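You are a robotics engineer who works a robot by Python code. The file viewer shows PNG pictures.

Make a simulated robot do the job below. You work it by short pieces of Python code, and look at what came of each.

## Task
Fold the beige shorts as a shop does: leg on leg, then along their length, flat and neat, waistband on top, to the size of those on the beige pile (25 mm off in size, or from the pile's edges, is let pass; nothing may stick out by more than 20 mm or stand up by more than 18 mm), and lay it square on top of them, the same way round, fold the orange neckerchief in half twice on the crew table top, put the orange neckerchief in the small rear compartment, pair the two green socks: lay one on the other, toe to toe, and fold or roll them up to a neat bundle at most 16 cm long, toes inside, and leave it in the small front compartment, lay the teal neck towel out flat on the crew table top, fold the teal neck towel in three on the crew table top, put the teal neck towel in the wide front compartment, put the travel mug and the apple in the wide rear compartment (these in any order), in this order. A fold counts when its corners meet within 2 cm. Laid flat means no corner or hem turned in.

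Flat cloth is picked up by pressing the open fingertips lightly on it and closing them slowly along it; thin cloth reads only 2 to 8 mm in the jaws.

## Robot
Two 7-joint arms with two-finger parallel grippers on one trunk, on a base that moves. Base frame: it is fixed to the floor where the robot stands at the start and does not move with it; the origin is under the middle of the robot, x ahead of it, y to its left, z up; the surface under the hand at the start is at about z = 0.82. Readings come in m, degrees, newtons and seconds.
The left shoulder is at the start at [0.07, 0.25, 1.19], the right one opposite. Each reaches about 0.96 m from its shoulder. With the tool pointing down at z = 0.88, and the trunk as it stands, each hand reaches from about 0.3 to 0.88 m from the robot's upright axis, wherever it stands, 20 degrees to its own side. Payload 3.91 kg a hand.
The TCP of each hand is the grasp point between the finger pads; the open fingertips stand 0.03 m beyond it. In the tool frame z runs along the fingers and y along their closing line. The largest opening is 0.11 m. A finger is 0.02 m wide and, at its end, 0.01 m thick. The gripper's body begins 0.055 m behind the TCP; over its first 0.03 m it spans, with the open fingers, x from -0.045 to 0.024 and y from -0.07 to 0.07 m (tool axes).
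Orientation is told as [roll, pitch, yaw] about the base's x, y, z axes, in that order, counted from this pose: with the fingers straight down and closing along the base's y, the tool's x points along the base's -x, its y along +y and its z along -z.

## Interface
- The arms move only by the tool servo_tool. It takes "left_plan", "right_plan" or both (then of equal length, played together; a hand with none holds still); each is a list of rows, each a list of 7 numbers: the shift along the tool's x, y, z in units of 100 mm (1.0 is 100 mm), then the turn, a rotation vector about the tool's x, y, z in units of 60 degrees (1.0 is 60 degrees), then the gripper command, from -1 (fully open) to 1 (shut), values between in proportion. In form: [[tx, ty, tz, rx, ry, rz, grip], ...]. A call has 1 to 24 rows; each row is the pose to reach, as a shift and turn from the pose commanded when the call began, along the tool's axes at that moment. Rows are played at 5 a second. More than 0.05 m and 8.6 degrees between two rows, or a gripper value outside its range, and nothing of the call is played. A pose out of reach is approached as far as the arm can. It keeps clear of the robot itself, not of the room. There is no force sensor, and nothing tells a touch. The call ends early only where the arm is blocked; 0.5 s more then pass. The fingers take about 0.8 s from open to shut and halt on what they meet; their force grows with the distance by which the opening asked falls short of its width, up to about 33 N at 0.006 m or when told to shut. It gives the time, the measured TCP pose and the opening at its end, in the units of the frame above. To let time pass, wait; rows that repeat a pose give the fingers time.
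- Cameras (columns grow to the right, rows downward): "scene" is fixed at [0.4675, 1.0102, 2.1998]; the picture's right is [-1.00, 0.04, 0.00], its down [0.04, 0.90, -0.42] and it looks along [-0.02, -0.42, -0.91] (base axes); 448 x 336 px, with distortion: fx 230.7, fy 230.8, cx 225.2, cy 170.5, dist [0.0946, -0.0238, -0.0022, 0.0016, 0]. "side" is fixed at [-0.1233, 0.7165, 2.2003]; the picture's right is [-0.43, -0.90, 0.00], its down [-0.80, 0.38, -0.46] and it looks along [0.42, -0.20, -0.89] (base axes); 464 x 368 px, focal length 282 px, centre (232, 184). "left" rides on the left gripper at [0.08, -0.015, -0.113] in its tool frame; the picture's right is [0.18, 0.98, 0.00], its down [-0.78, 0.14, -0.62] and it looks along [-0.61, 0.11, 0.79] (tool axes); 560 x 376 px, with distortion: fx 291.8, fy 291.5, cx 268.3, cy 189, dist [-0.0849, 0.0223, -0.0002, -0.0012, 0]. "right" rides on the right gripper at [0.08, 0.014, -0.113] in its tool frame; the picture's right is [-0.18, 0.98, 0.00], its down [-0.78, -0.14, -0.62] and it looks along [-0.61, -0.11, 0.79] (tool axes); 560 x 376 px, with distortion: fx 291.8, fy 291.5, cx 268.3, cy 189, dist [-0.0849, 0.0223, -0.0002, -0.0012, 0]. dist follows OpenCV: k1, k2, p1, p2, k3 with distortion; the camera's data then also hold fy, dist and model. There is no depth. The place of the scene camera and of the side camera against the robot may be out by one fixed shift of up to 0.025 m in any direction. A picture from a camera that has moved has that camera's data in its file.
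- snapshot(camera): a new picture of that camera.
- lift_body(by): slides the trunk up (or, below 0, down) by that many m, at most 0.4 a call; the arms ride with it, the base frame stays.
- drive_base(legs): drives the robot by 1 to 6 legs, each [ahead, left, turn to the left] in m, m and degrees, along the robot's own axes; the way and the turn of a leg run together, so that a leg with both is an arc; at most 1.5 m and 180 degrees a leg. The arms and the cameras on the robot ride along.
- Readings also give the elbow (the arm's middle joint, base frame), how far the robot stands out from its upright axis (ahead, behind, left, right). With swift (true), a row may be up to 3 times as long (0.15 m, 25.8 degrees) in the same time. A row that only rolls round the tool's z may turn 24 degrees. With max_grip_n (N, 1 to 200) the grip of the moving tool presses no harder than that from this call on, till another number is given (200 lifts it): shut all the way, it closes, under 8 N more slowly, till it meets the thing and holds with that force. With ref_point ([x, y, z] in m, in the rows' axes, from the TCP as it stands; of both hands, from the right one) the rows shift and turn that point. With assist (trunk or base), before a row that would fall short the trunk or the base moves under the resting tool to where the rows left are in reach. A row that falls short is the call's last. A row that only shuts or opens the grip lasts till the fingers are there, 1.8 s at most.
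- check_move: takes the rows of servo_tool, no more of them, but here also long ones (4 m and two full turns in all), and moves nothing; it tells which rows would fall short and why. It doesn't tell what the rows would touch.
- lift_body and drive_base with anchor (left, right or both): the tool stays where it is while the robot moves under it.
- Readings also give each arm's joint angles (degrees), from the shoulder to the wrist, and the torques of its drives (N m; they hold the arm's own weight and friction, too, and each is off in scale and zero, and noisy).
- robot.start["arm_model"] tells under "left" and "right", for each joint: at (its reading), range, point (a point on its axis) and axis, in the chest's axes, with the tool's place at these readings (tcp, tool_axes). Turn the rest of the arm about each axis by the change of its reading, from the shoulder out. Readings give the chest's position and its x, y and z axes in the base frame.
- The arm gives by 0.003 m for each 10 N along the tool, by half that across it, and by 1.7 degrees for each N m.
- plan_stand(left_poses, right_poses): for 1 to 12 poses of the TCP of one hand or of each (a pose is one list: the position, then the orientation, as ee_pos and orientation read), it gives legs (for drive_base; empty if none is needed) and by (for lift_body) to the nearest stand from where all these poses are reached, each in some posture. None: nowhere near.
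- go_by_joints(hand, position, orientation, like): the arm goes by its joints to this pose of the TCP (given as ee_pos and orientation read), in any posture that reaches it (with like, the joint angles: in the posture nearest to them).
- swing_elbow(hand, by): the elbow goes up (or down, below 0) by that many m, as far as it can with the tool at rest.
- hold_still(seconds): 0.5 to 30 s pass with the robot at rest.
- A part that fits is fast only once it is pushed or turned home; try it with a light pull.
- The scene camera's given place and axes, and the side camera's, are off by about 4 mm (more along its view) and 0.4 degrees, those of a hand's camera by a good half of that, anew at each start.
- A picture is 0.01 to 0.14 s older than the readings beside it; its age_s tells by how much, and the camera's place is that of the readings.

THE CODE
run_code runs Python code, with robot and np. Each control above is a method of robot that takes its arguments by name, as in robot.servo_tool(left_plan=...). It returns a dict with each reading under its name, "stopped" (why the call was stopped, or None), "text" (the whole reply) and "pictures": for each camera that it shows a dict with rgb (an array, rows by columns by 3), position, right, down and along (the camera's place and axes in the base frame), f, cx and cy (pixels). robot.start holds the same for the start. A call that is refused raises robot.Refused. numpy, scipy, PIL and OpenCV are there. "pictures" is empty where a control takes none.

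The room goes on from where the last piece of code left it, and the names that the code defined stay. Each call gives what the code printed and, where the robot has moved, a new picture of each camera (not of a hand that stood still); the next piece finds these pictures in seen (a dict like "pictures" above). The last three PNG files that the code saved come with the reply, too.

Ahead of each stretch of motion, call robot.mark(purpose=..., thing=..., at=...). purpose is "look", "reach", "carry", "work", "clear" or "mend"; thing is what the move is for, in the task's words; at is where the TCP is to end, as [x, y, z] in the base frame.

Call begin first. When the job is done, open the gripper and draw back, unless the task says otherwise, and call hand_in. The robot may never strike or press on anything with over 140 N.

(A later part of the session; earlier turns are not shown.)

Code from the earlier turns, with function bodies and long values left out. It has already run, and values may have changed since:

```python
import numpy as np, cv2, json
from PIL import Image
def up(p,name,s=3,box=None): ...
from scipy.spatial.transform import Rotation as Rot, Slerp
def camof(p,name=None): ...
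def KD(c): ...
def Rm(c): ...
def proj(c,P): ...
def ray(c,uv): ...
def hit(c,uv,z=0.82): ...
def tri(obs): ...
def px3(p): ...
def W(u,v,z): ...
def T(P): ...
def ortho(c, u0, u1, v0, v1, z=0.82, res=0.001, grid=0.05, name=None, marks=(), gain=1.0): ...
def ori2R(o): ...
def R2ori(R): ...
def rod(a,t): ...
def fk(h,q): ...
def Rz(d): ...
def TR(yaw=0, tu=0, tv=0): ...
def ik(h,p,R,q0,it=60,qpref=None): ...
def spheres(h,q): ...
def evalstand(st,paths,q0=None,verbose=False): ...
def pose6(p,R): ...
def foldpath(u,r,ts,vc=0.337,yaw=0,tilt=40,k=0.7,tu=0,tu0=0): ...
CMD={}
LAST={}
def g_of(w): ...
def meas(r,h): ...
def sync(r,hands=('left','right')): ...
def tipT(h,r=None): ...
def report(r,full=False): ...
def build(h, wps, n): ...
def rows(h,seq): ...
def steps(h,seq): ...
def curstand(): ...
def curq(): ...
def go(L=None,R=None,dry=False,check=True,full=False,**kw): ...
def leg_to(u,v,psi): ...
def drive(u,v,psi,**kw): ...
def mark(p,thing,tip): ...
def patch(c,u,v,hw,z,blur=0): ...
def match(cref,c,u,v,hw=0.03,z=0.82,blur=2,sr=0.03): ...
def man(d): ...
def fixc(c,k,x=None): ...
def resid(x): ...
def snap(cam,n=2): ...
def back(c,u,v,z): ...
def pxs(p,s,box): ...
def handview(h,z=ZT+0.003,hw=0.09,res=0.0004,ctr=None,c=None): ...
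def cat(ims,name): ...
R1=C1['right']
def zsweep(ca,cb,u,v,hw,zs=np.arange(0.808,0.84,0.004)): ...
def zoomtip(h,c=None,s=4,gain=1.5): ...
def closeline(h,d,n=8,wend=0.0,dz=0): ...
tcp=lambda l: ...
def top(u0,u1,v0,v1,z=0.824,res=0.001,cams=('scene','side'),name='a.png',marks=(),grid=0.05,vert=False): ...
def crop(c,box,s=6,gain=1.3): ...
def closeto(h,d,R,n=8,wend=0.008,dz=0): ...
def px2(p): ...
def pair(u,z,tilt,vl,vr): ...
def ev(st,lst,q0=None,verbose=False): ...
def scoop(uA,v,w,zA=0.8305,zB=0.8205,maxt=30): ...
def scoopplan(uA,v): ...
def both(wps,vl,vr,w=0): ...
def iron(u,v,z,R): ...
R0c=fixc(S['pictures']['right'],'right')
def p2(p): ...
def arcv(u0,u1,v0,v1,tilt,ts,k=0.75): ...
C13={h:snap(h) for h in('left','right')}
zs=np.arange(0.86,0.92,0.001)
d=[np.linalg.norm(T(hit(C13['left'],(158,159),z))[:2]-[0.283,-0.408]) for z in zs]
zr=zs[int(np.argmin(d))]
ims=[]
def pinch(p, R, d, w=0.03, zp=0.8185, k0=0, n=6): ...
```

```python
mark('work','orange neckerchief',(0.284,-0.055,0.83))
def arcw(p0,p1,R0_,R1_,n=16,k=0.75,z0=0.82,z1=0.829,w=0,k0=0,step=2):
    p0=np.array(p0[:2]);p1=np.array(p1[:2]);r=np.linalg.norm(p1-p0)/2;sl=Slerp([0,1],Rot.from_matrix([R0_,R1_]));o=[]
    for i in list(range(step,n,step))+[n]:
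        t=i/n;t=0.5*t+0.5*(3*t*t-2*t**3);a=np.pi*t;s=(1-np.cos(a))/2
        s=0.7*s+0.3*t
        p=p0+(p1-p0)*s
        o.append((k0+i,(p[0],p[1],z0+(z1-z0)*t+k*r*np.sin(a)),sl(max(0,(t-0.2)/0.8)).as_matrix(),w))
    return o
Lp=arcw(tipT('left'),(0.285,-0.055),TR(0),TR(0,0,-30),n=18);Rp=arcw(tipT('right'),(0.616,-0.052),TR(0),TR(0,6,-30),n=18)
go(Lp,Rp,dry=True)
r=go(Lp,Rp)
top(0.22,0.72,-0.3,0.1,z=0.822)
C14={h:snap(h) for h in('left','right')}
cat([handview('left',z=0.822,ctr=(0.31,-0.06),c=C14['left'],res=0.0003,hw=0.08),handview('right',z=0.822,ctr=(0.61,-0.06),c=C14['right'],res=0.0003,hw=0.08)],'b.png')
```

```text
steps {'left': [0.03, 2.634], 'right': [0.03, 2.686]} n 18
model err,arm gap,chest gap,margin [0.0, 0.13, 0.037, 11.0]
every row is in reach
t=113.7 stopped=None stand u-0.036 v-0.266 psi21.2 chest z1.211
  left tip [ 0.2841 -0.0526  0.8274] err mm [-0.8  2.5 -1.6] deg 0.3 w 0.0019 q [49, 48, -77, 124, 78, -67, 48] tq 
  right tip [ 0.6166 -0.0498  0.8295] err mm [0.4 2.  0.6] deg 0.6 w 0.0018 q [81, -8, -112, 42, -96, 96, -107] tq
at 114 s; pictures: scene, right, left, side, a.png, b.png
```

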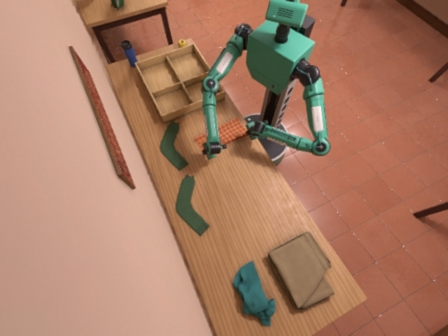

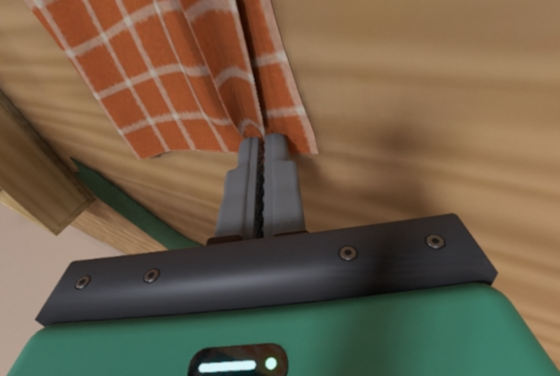

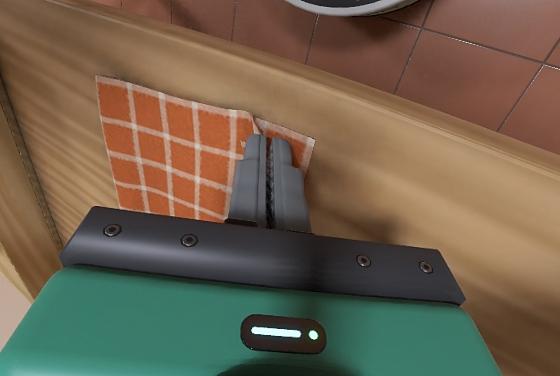

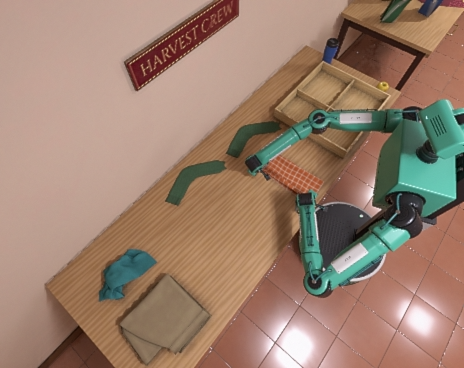

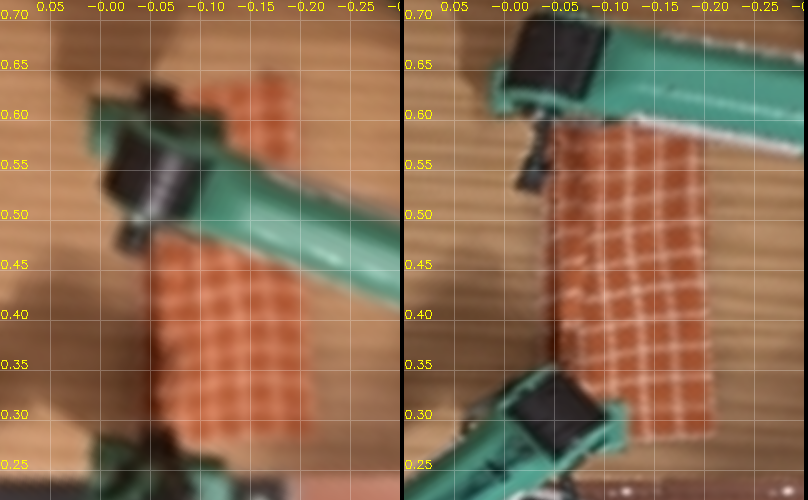

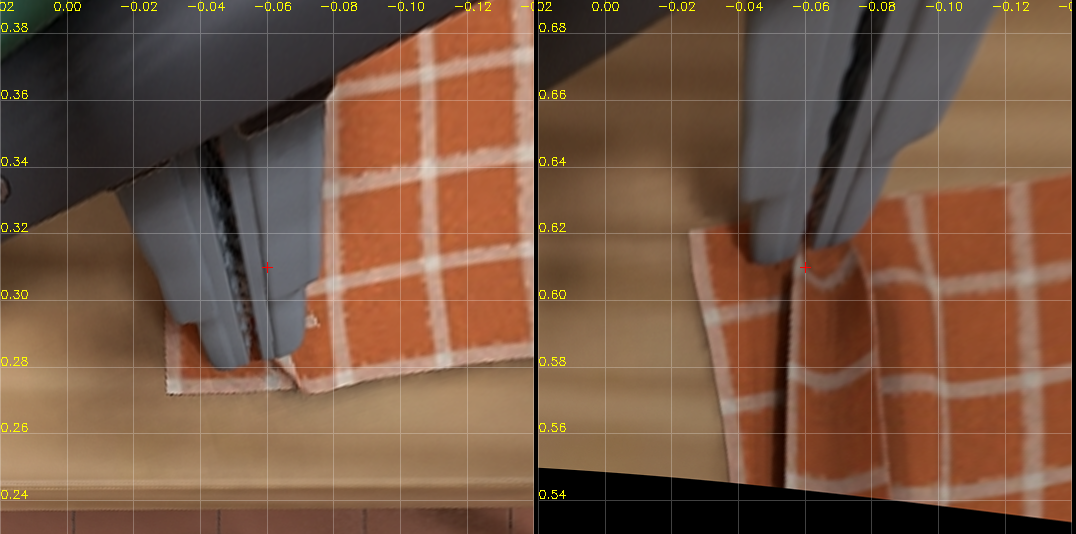

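```python
sync(LAST);CMD['left'][2]=CMD['right'][2]=0.0
mark('clear','orange neckerchief',(0.284,-0.02,0.86))
r=go([(2,(0.284,-0.055,0.830),None,0.008),(6,(0.284,-0.040,0.838),TR(0,0,-22),0.045)],[(2,(0.613,-0.053,0.831),None,0.008),(6,(0.613,-0.038,0.839),TR(0,6,-22),0.045)])
top(0.22,0.72,-0.3,0.1,z=0.822)
cat([zoomtip('left',None,3,1.1),zoomtip('right',None,3,1.2)],'b.png')
```

```text
t=115.9 stopped=None stand u-0.036 v-0.266 psi21.2 chest z1.211
  left tip [ 0.2829 -0.0423  0.8364] err mm [-1.  -2.2 -1.6] deg 0.4 w 0.0452 q [52, 47, -78, 126, 73, -74, 54] tq 
  right tip [ 0.6125 -0.0385  0.8399] err mm [-0.3 -0.1  0.7] deg 0.7 w 0.0451 q [83, -4, -109, 49, -95, 92, -104] tq
at 116 s; pictures: scene, right, left, side, a.png, b.png
```

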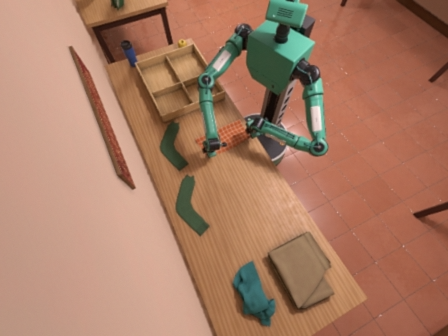

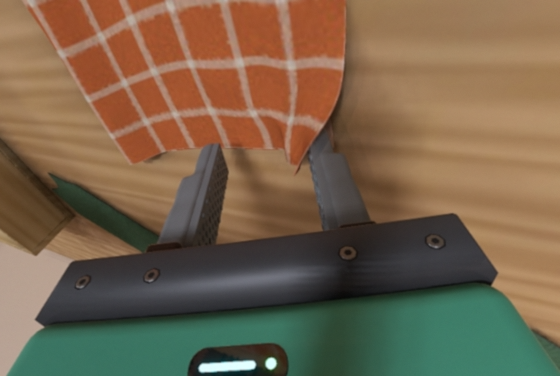

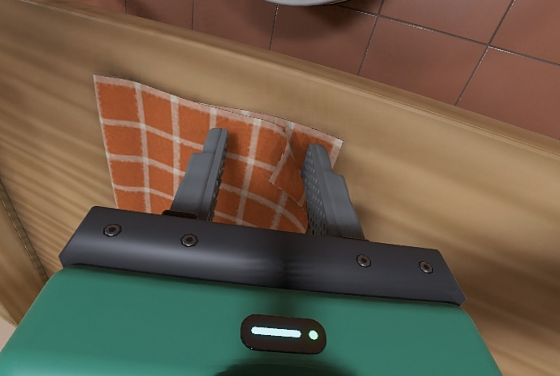

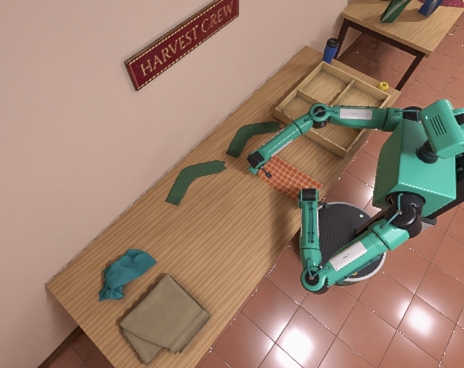

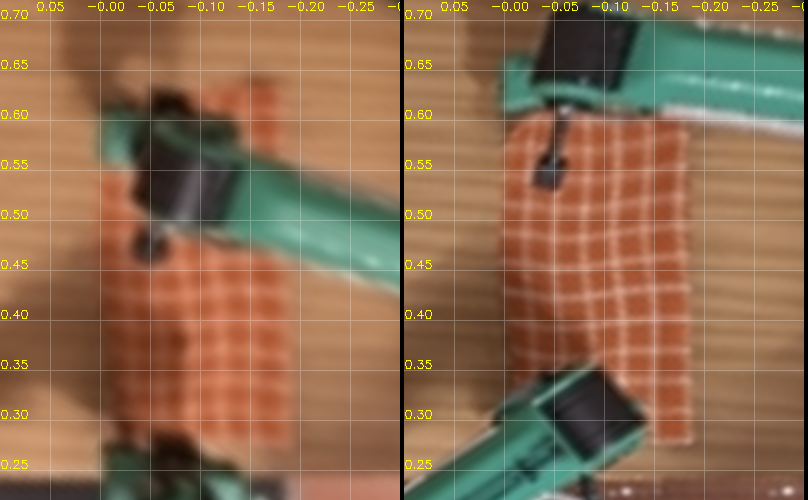

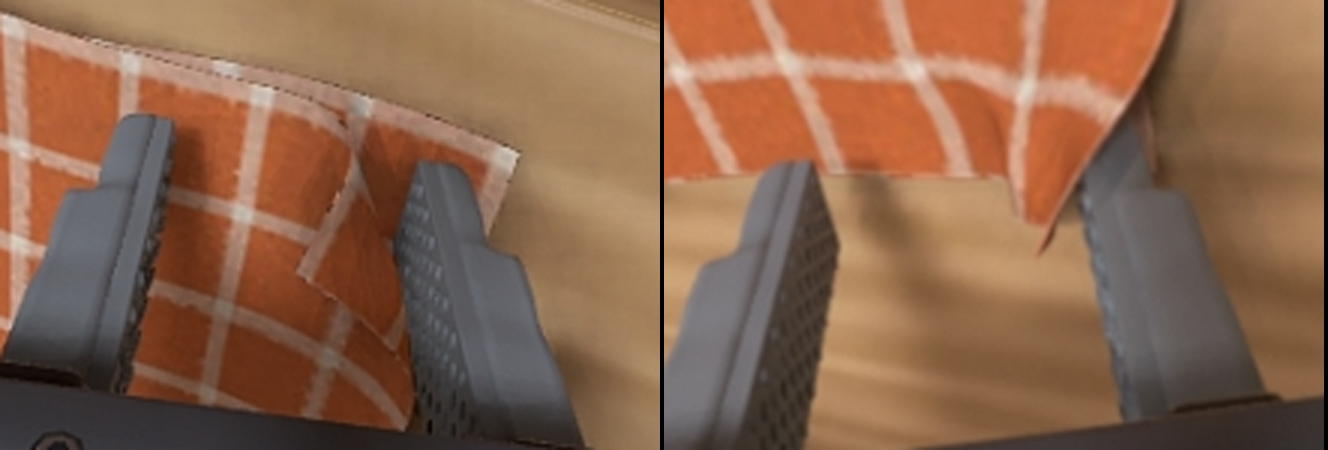

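```python
r=go([(4,(0.283,-0.012,0.836),TR(0,0,-5),None),(7,(0.283,0.018,0.830),TR(0),None),(11,(0.287,0.022,0.868),TR(0),None)],[(4,(0.612,-0.008,0.838),TR(0,6,-5),None),(7,(0.612,0.02,0.831),TR(0,4,0),None),(11,(0.615,0.024,0.868),TR(0,4,0),None)])
top(0.22,0.72,-0.3,0.1,z=0.822)
C14={h:snap(h) for h in('left','right')}
cat([handview('left',z=0.822,ctr=(0.31,-0.03),c=C14['left'],res=0.0003,hw=0.08),handview('right',z=0.822,ctr=(0.61,-0.03),c=C14['right'],res=0.0003,hw=0.08)],'b.png')
```

```text
t=118.5 stopped=None stand u-0.036 v-0.266 psi21.2 chest z1.211
  left tip [0.2889 0.0202 0.8673] err mm [ 1.9 -1.8 -0.7] deg 0.2 w 0.0452 q [62, 44, -82, 130, 68, -93, 62] tq 
  right tip [0.6148 0.0236 0.8687] err mm [-0.2 -0.1  0.7] deg 0.6 w 0.0451 q [84, 2, -100, 56, -94, 78, -103] tq
at 119 s; pictures: scene, right, left, side, a.png, b.png
```

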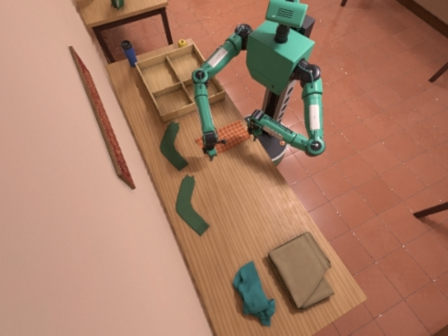

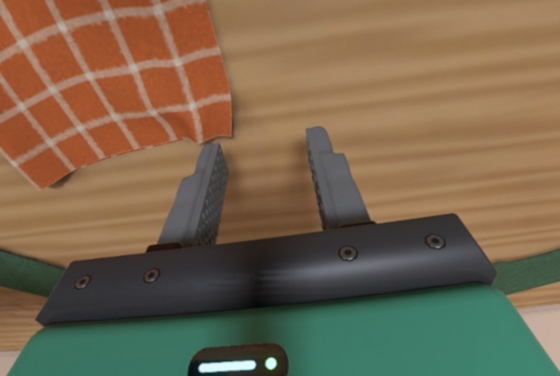

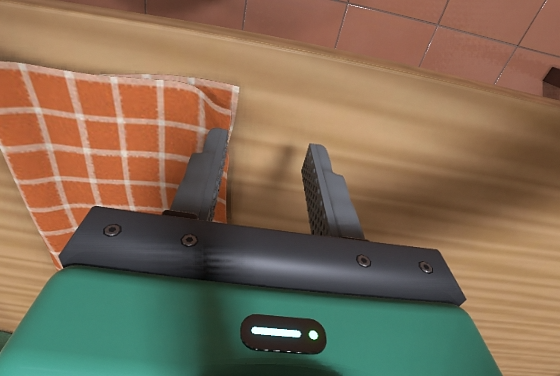

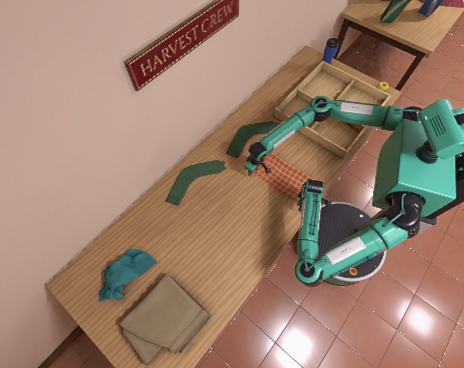

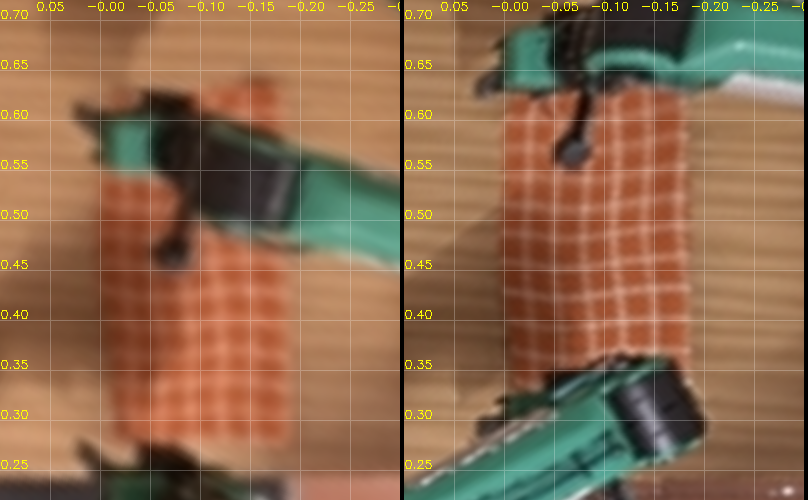

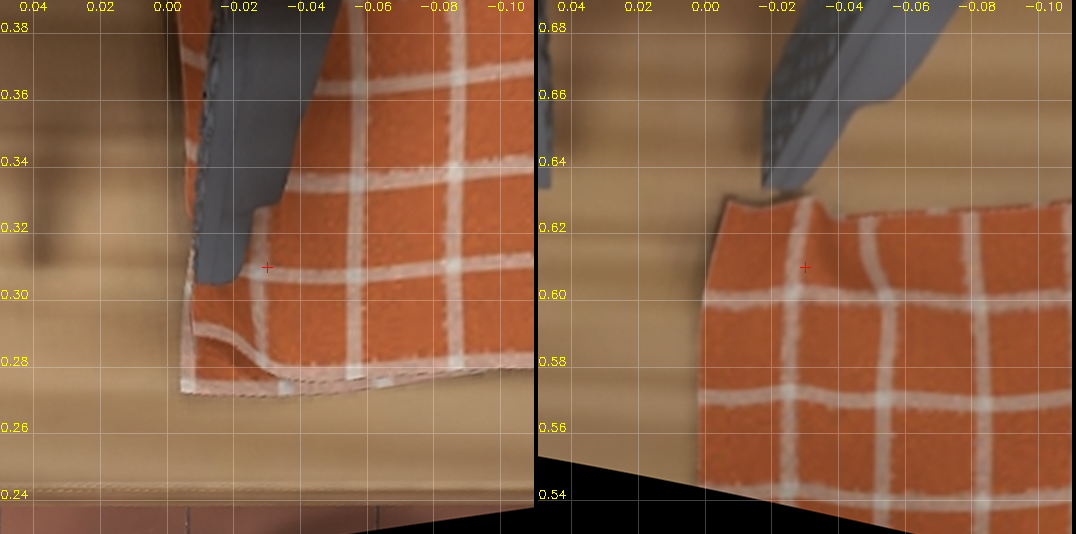

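```python
sync(LAST);CMD['left'][2]=CMD['right'][2]=0.045
def iron2(p,d,z,R,k0=0,n=5,wend=0.03,up=0.04,pre=4):
    p=np.array(p);d=np.array(d,float)
    o=[(k0+pre,(p[0],p[1],z+0.022),R,0),(k0+pre+3,(p[0],p[1],z),R,0)]
    o+=[(k0+pre+3+i,tuple(np.r_[p+d*wend/2*i/n,z]),R,wend*i/n) for i in range(1,n+1)]
    e=p+d*wend/2;k=k0+pre+3+n
    return o+[(k+2,None,None,None),(k+6,(e[0],e[1],z+up),R,wend)]
mark('work','orange neckerchief',(0.288,-0.03,0.82))
r=go(iron2((0.289,-0.046),(0,1),0.8205,TR(0)),iron2((0.612,-0.046),(0,1),0.8205,TR(0),wend=0.034))
C14={h:snap(h) for h in('left','right')}
cat([handview('left',z=0.822,ctr=(0.31,-0.05),c=C14['left'],res=0.0003,hw=0.08),handview('right',z=0.822,ctr=(0.61,-0.05),c=C14['right'],res=0.0003,hw=0.08)],'b.png')
cat([ortho(C14['left'],0.22,0.5,-0.25,0.05,z=0.822,res=0.0006),ortho(C14['right'],0.5,0.7,-0.25,0.05,z=0.822,res=0.0006)],'a.png')
```

```text
t=122.6 stopped=None stand u-0.036 v-0.266 psi21.2 chest z1.211
  left tip [ 0.2885 -0.0318  0.8606] err mm [-0.6 -0.7  0.1] deg 0.3 w 0.0305 q [62, 37, -84, 129, 65, -96, 69] tq 
  right tip [ 0.6111 -0.03    0.861 ] err mm [-0.8 -1.1  0.5] deg 0.2 w 0.0345 q [83, 10, -99, 65, -92, 78, -103] tq
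at 123 s; pictures: scene, right, left, side, b.png, a.png
```

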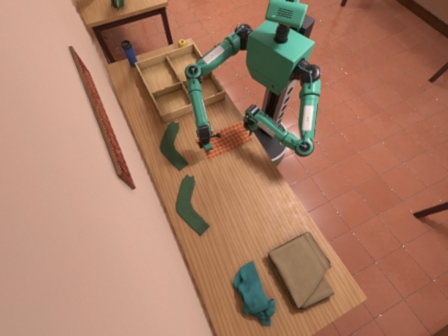

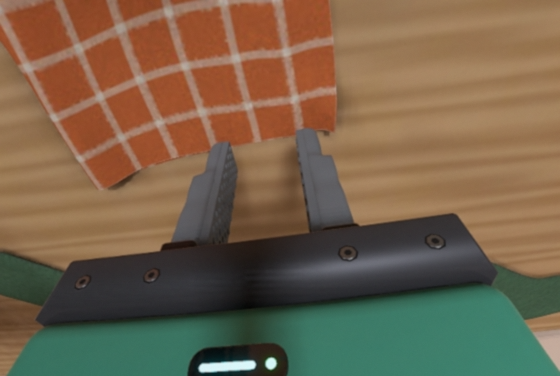

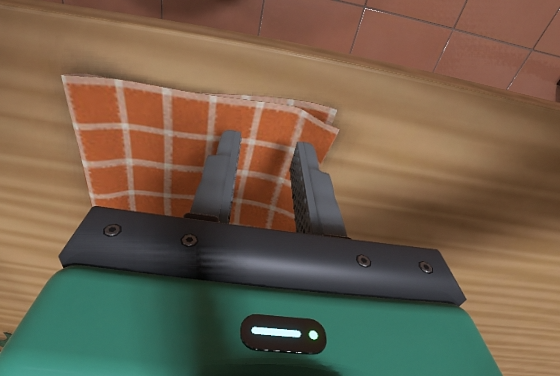

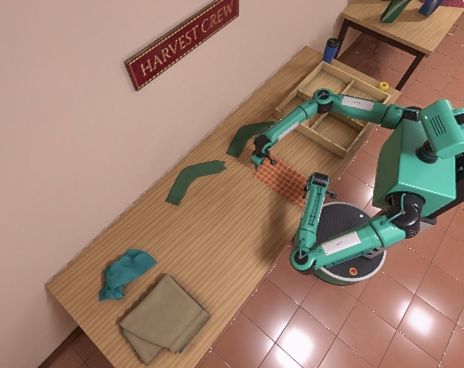

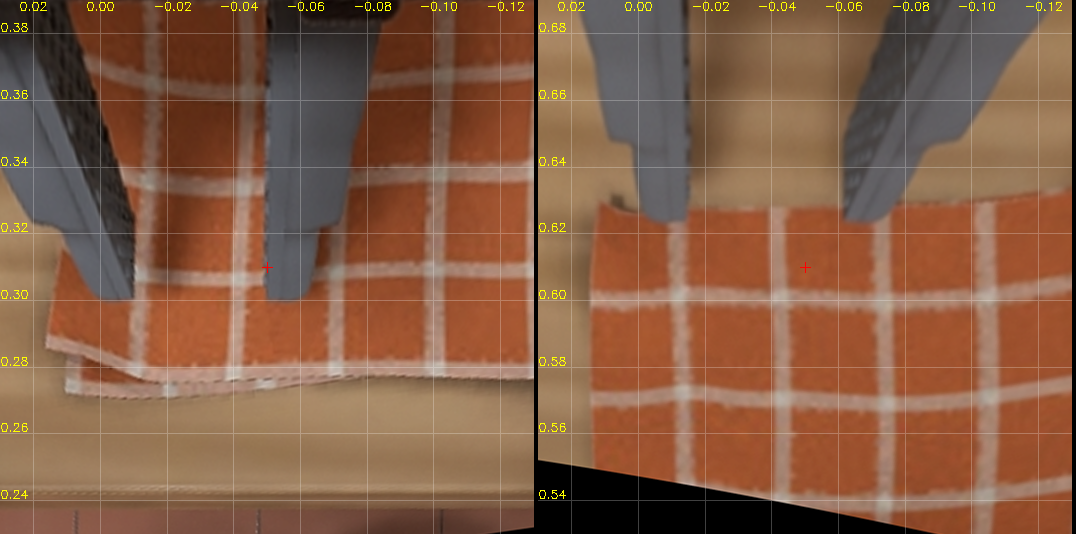

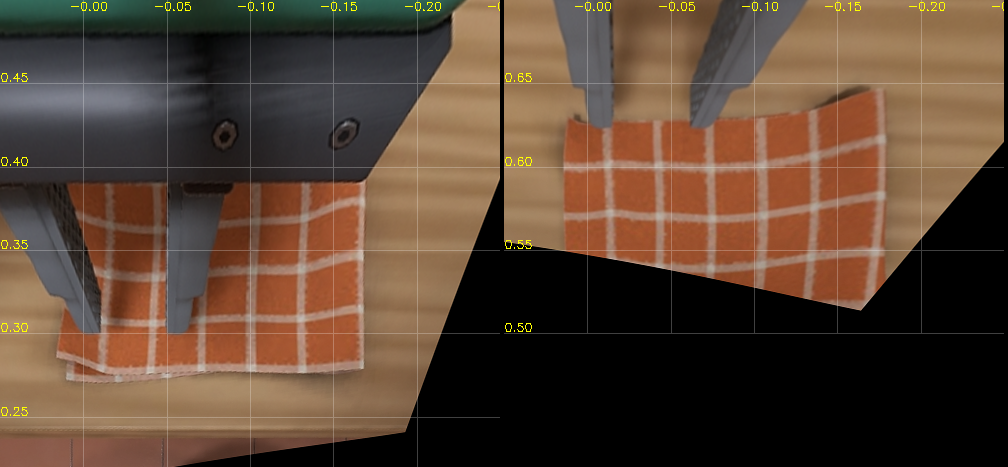

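```python
sync(LAST);CMD['left'][2]=CMD['right'][2]=0.03
Lp=[(12,(0.29,-0.004,0.85),TR(-90,0,-5),0.03),(14,(0.29,-0.004,0.82),None,0),(19,(0.45,-0.004,0.93),TR(-90,-10,-5),0),(24,(0.595,-0.004,0.83),TR(-90,-25,-5),0)]
Rp=[(12,(0.29,-0.152,0.85),TR(-90,0,8),0.03),(14,(0.29,-0.152,0.82),None,0),(19,(0.45,-0.152,0.93),TR(-90,-10,8),0),(24,(0.605,-0.152,0.83),TR(-90,-25,8),0)]
seq=go(Lp,Rp,dry=True)
for st in [(-0.06,-0.15,5,1.21),(-0.05,-0.2,5,1.21),(-0.05,-0.2,12,1.21)]: print(st,[float(x) for x in evalstand(st,{h:s[11:] for h,s in seq.items()},curq())])
```

```text
steps {'left': [0.053, 10.094], 'right': [0.052, 10.124]} n 24
model err,arm gap,chest gap,margin [0.0033, 0.007, 0.123, 7.0]
every row is in reach
(-0.06, -0.15, 5, 1.21) [0.0002, 0.026, 0.13, 12.0]
(-0.05, -0.2, 5, 1.21) [0.0, 0.026, 0.125, 9.0]
(-0.05, -0.2, 12, 1.21) [0.0, 0.026, 0.122, 13.0]
at 123 s; pictures: scene, side
```

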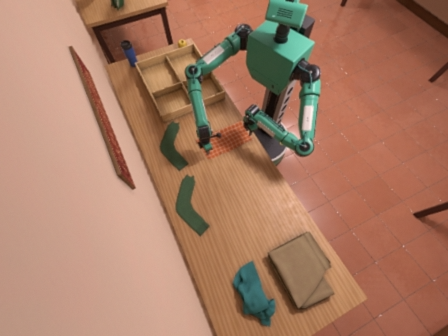

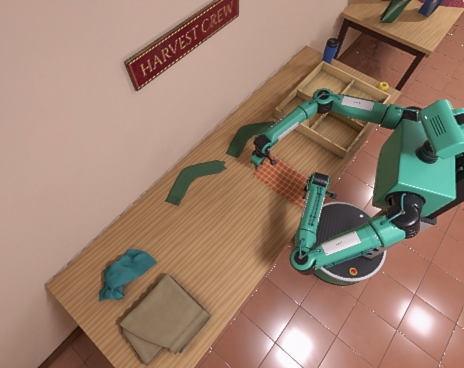

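```python
mark('reach','orange neckerchief',(0.29,-0.004,0.82))
Lp=[(13,(0.289,-0.008,0.852),TR(-90,0,-5),0.032)]
Rp=[(7,(0.44,-0.15,0.875),TR(-50,0,5),0.032),(13,(0.292,-0.156,0.852),TR(-90,0,8),0.032)]
go(Lp,Rp,dry=True)
r=go(Lp,Rp)
C15={h:snap(h) for h in('left','right')}
cat([handview('left',z=0.822,ctr=(0.30,-0.02),c=C15['left'],res=0.0003,hw=0.07),handview('right',z=0.822,ctr=(0.30,-0.15),c=C15['right'],res=0.0003,hw=0.07)],'b.png')
top(0.22,0.72,-0.3,0.1,z=0.822)
```

```text
steps {'left': [0.003, 8.987], 'right': [0.036, 8.555]} n 13
model err,arm gap,chest gap,margin [0.0, 0.027, 0.123, 15.0]
every row is in reach
Traceback (most recent call last):
  File "code62", line 6, in <module>
    r=go(Lp,Rp)
  File "code11", line 55, in go
    for h,s in st.items(): assert s[0]<lim[0] and s[1]<lim[1],(h,s)
                                  ^^^^^^^^^^^^^^^^^^^^^^^^^^^
AssertionError: ('left', (np.float64(0.0027919451551092493), np.float64(8.986887355328719)))
at 123 s; pictures: scene, side
```

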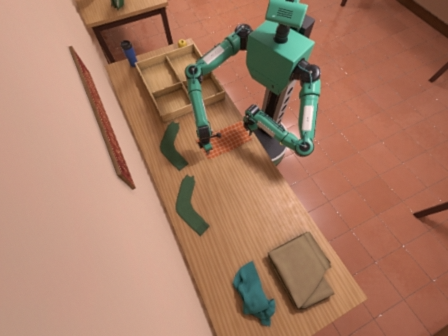

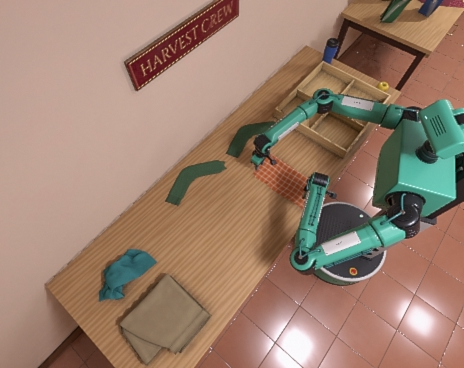

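```python
Lp=[(15,(0.289,-0.008,0.852),TR(-90,0,-5),0.032)]
Rp=[(8,(0.44,-0.15,0.875),TR(-50,0,5),0.032),(15,(0.292,-0.156,0.852),TR(-90,0,8),0.032)]
r=go(Lp,Rp)
C15={h:snap(h) for h in('left','right')}
cat([handview('left',z=0.822,ctr=(0.30,-0.02),c=C15['left'],res=0.0003,hw=0.07),handview('right',z=0.822,ctr=(0.30,-0.15),c=C15['right'],res=0.0003,hw=0.07)],'b.png')
top(0.22,0.72,-0.3,0.1,z=0.822)
```

```text
t=126.8 stopped=None stand u-0.036 v-0.266 psi21.2 chest z1.212
  left tip [ 0.2881 -0.0061  0.8521] err mm [-0.9  1.7  0.1] deg 0.6 w 0.0313 q [69, 43, -92, 128, 70, -82, -25] tq 
  right tip [ 0.2945 -0.1571  0.8526] err mm [ 2.5 -1.1  0.6] deg 0.5 w 0.0314 q [73, 25, -101, 130, -118, 80, 38] tq
at 127 s; pictures: scene, right, left, side, b.png, a.png
```

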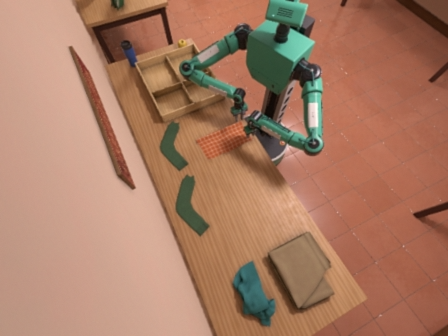

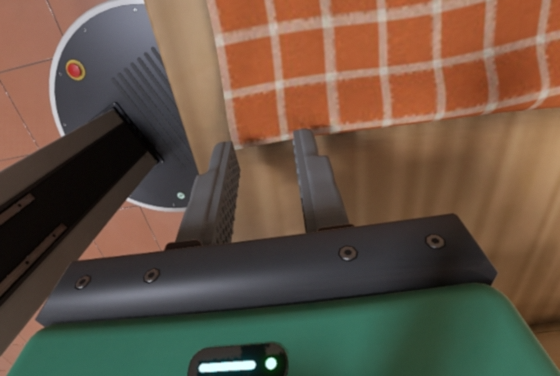

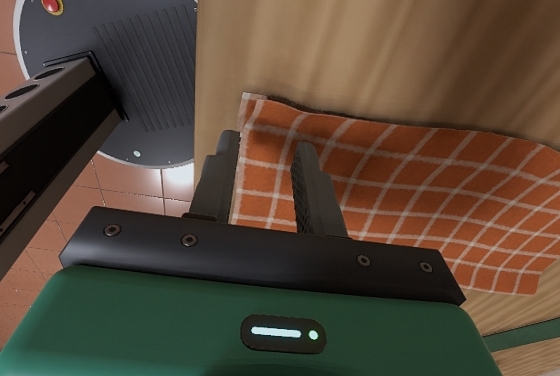

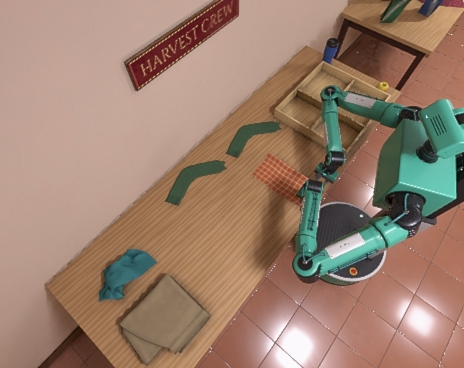

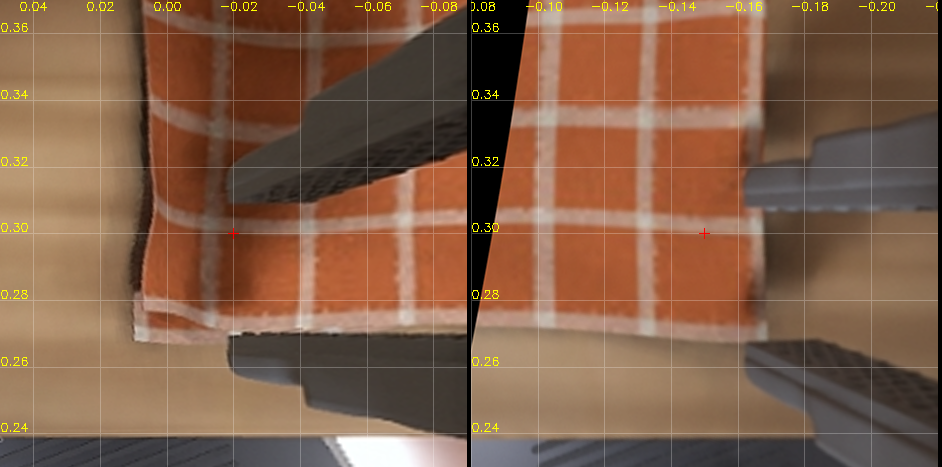

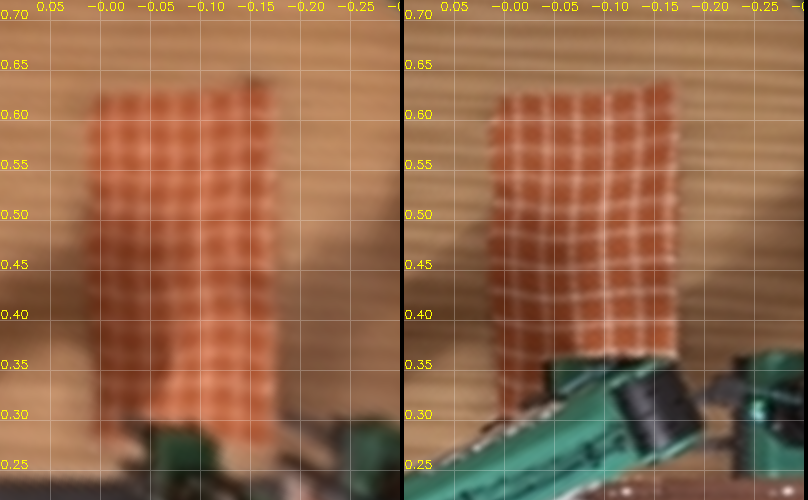

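```python
sync(LAST);CMD['left'][2]=CMD['right'][2]=0.032
mark('work','orange neckerchief',(0.305,-0.005,0.82))
r=go(pinch((0.290,-0.005),TR(-90,0,-5),(0.0135,0),w=0.032,zp=0.8205),pinch((0.291,-0.154),TR(-90,0,8),(0.0135,0),w=0.032,zp=0.821),full=True)
cat([zoomtip('left',None,3,1.3),zoomtip('right',None,3,1.3)],'b.png')
```

```text
t=129.5 stopped=None stand u-0.036 v-0.266 psi21.2 chest z1.211
  left tip [ 0.3021 -0.0059  0.8217] err mm [-1.4 -0.8  1.2] deg 0.4 w 0.0024 q [67, 42, -94, 124, 67, -80, -28] tq [15.55, 3.14, 6.54, 0.62, -0.52, -0.02, -0.06]
  right tip [ 0.3012 -0.1535  0.8226] err mm [-3.3  0.6  1.6] deg 0.5 w 0.0052 q [71, 25, -103, 127, -121, 78, 37] tq [16.81, 1.9, 5.5, 2.56, -0.29, 0.31, 0.03]
at 130 s; pictures: scene, right, left, side, b.png
```

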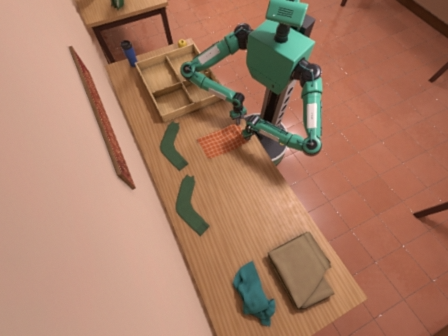

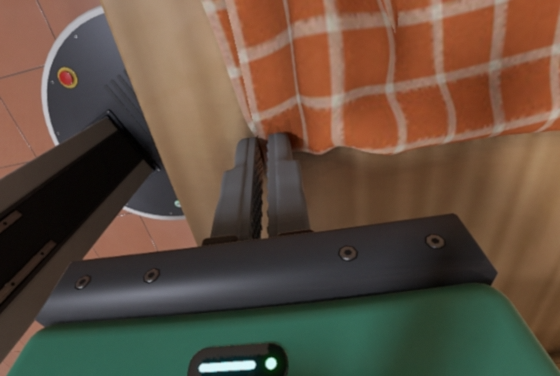

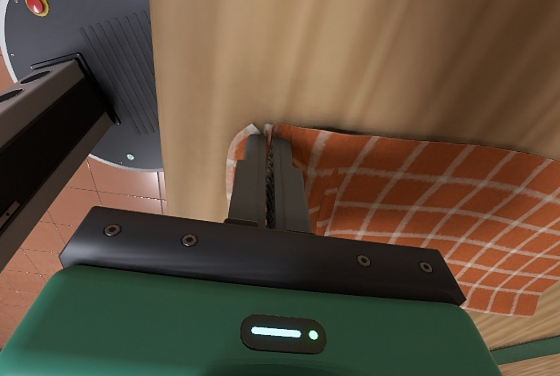

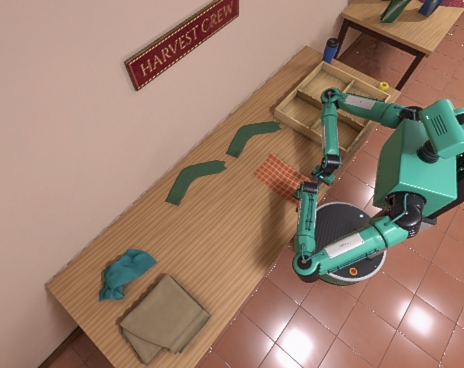

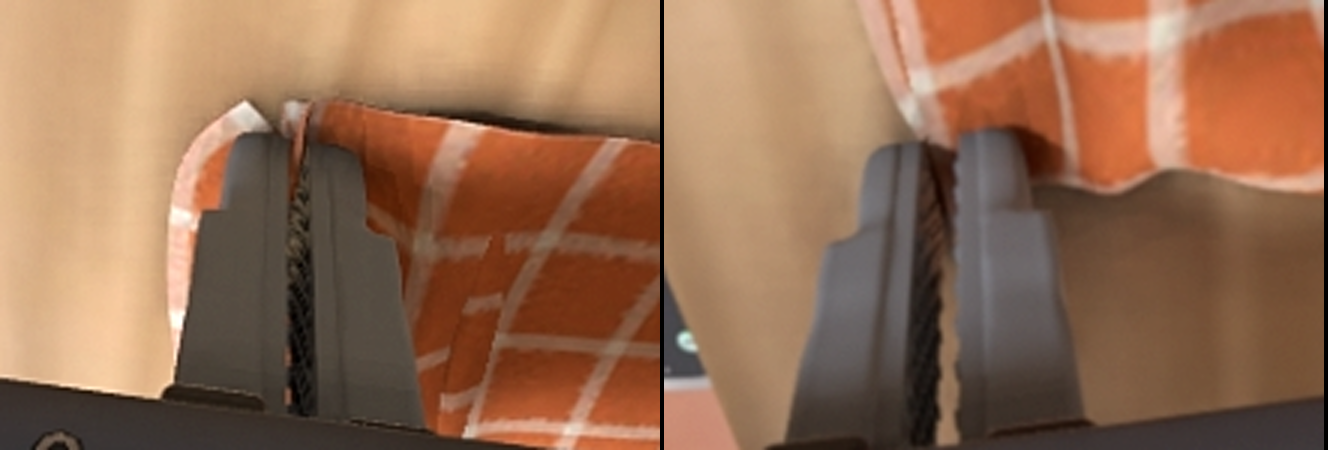

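```python
r=go([(4,(0.312,-0.005,0.858),None,0)],[(4,(0.313,-0.154,0.858),None,0)])
cat([zoomtip('left',None,3,1.3),zoomtip('right',None,3,1.3)],'b.png')
```

```text
t=131.4 stopped=None stand u-0.036 v-0.266 psi21.2 chest z1.209
  left tip [ 0.3124 -0.0052  0.8567] err mm [ 0.4 -0.2 -1.3] deg 0.2 w 0.0024 q [71, 42, -92, 125, 72, -82, -27] tq 
  right tip [ 0.3112 -0.1507  0.8547] err mm [-1.9  3.2 -3.3] deg 0.6 w 0.0002 q [75, 26, -100, 129, -117, 79, 37] tq
at 131 s; pictures: scene, right, left, side, b.png
```

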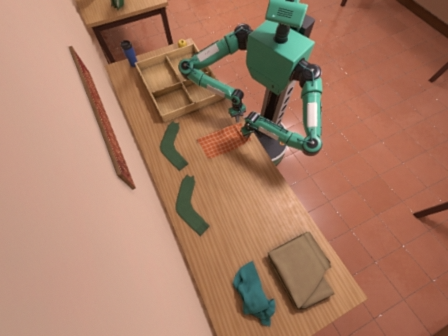

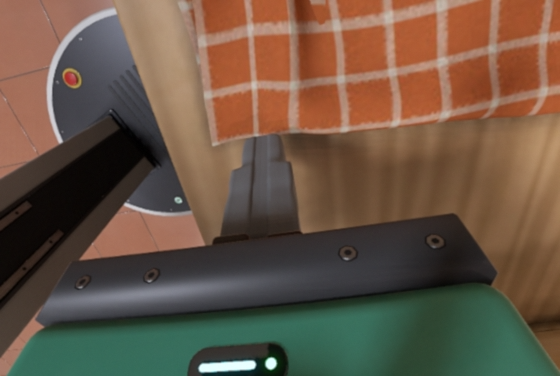

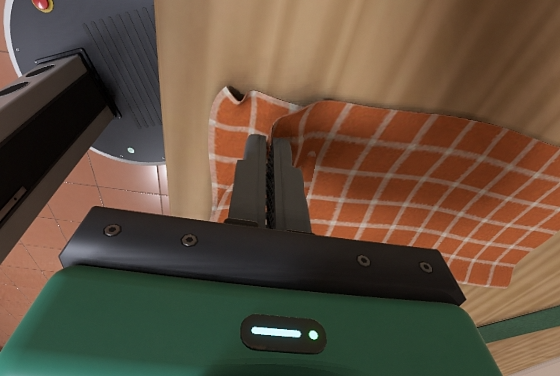

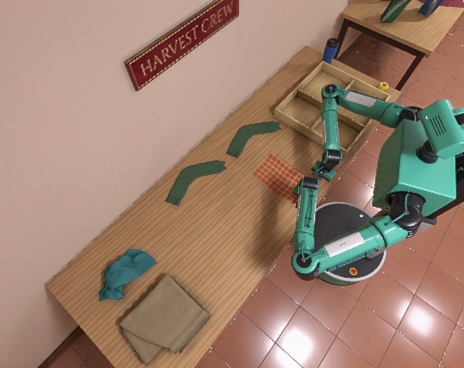

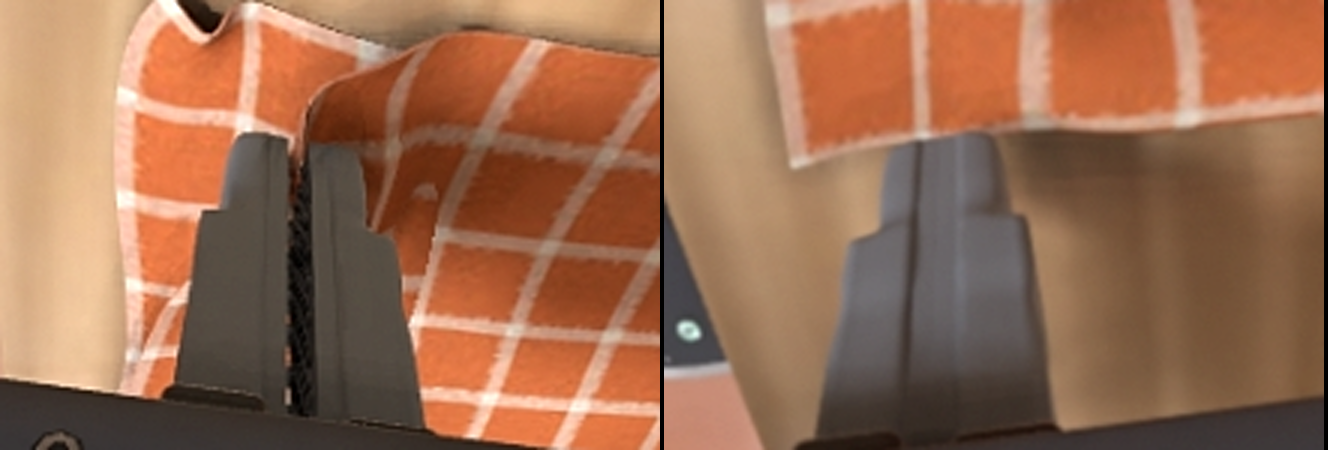

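```python
mark('mend','orange neckerchief',(0.30,-0.005,0.826))
Lp=[(4,(0.300,-0.005,0.828),TR(-90,12,-5),0),(8,(0.284,-0.005,0.833),TR(-90,8,-5),0.045),(12,(0.275,0.022,0.86),TR(-90,0,-5),0.046)]
Rp=[(8,(0.292,-0.15,0.858),TR(-90,0,8),0.046),(12,(0.288,-0.148,0.852),TR(-90,2,0),0.046)]
r=go(Lp,Rp)
C15={h:snap(h) for h in('left','right')}
cat([handview('left',z=0.822,ctr=(0.31,-0.02),c=C15['left'],res=0.0003,hw=0.08),handview('right',z=0.822,ctr=(0.31,-0.15),c=C15['right'],res=0.0003,hw=0.08)],'b.png')
top(0.22,0.72,-0.3,0.1,z=0.822)
```

```text
t=134.3 stopped=None stand u-0.036 v-0.266 psi21.2 chest z1.209
  left tip [0.2747 0.0209 0.8591] err mm [-0.2 -0.9 -0.9] deg 0.4 w 0.0454 q [70, 49, -92, 130, 71, -81, -29] tq 
  right tip [ 0.2871 -0.1455  0.8498] err mm [-0.9  2.5 -2.2] deg 0.5 w 0.0459 q [75, 18, -102, 126, -113, 87, 42] tq
at 134 s; pictures: scene, right, left, side, b.png, a.png
```

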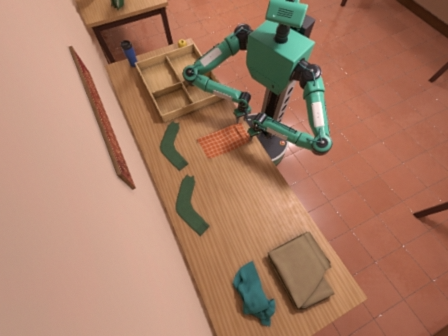

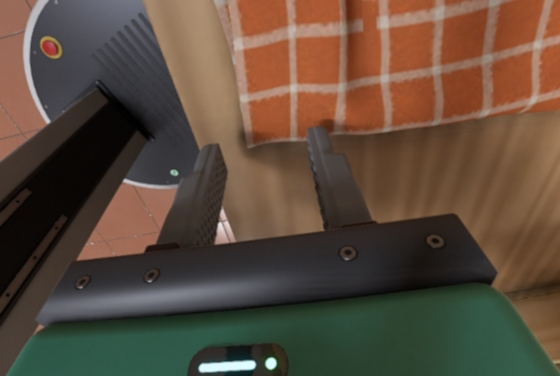

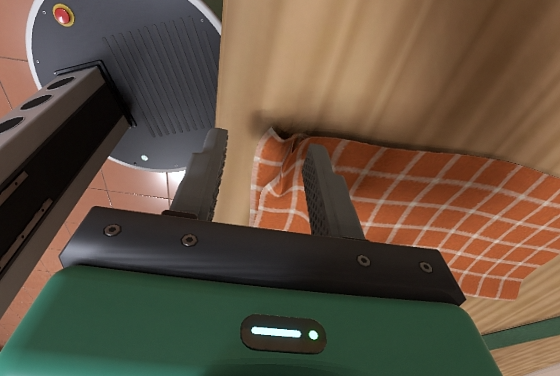

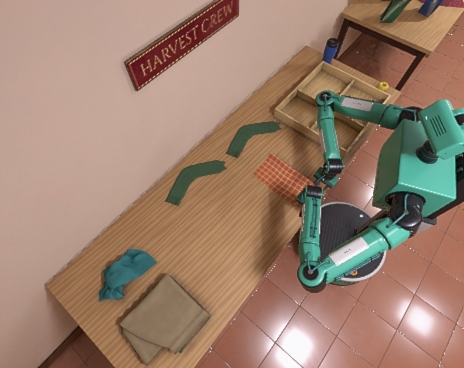

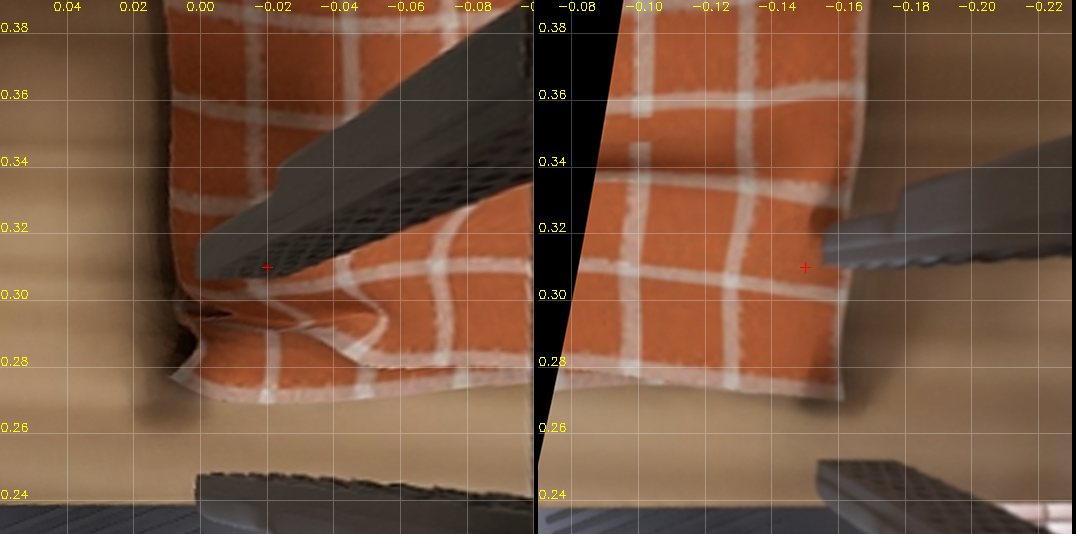

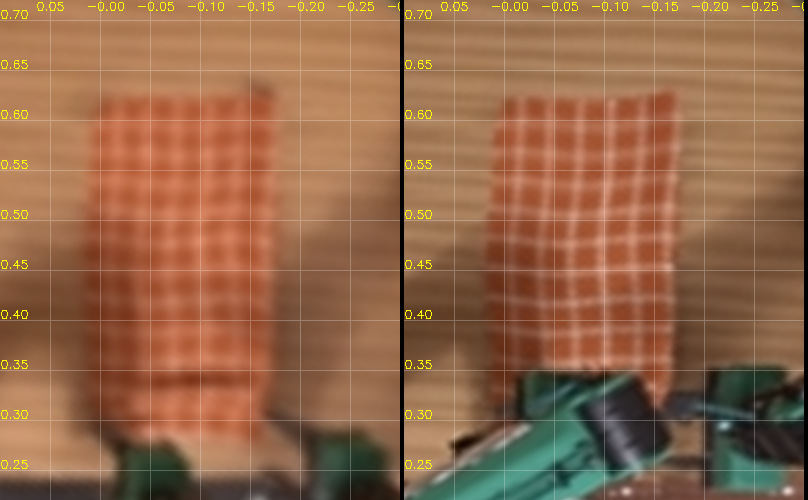

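```python
cat([crop(C15['left'],(230,100,400,240),6,1.3),crop(C15['right'],(200,0,400,160),4,1.2)],'a.png')
C15['side']=snap('side');C15['scene']=snap('scene')
cat([crop(C15['side'],(245,145,325,210),9,1.1),crop(C15['scene'],(190,110,260,165),10,1.1)],'b.png')
```

```text
at 134 s; pictures: a.png, b.png
```

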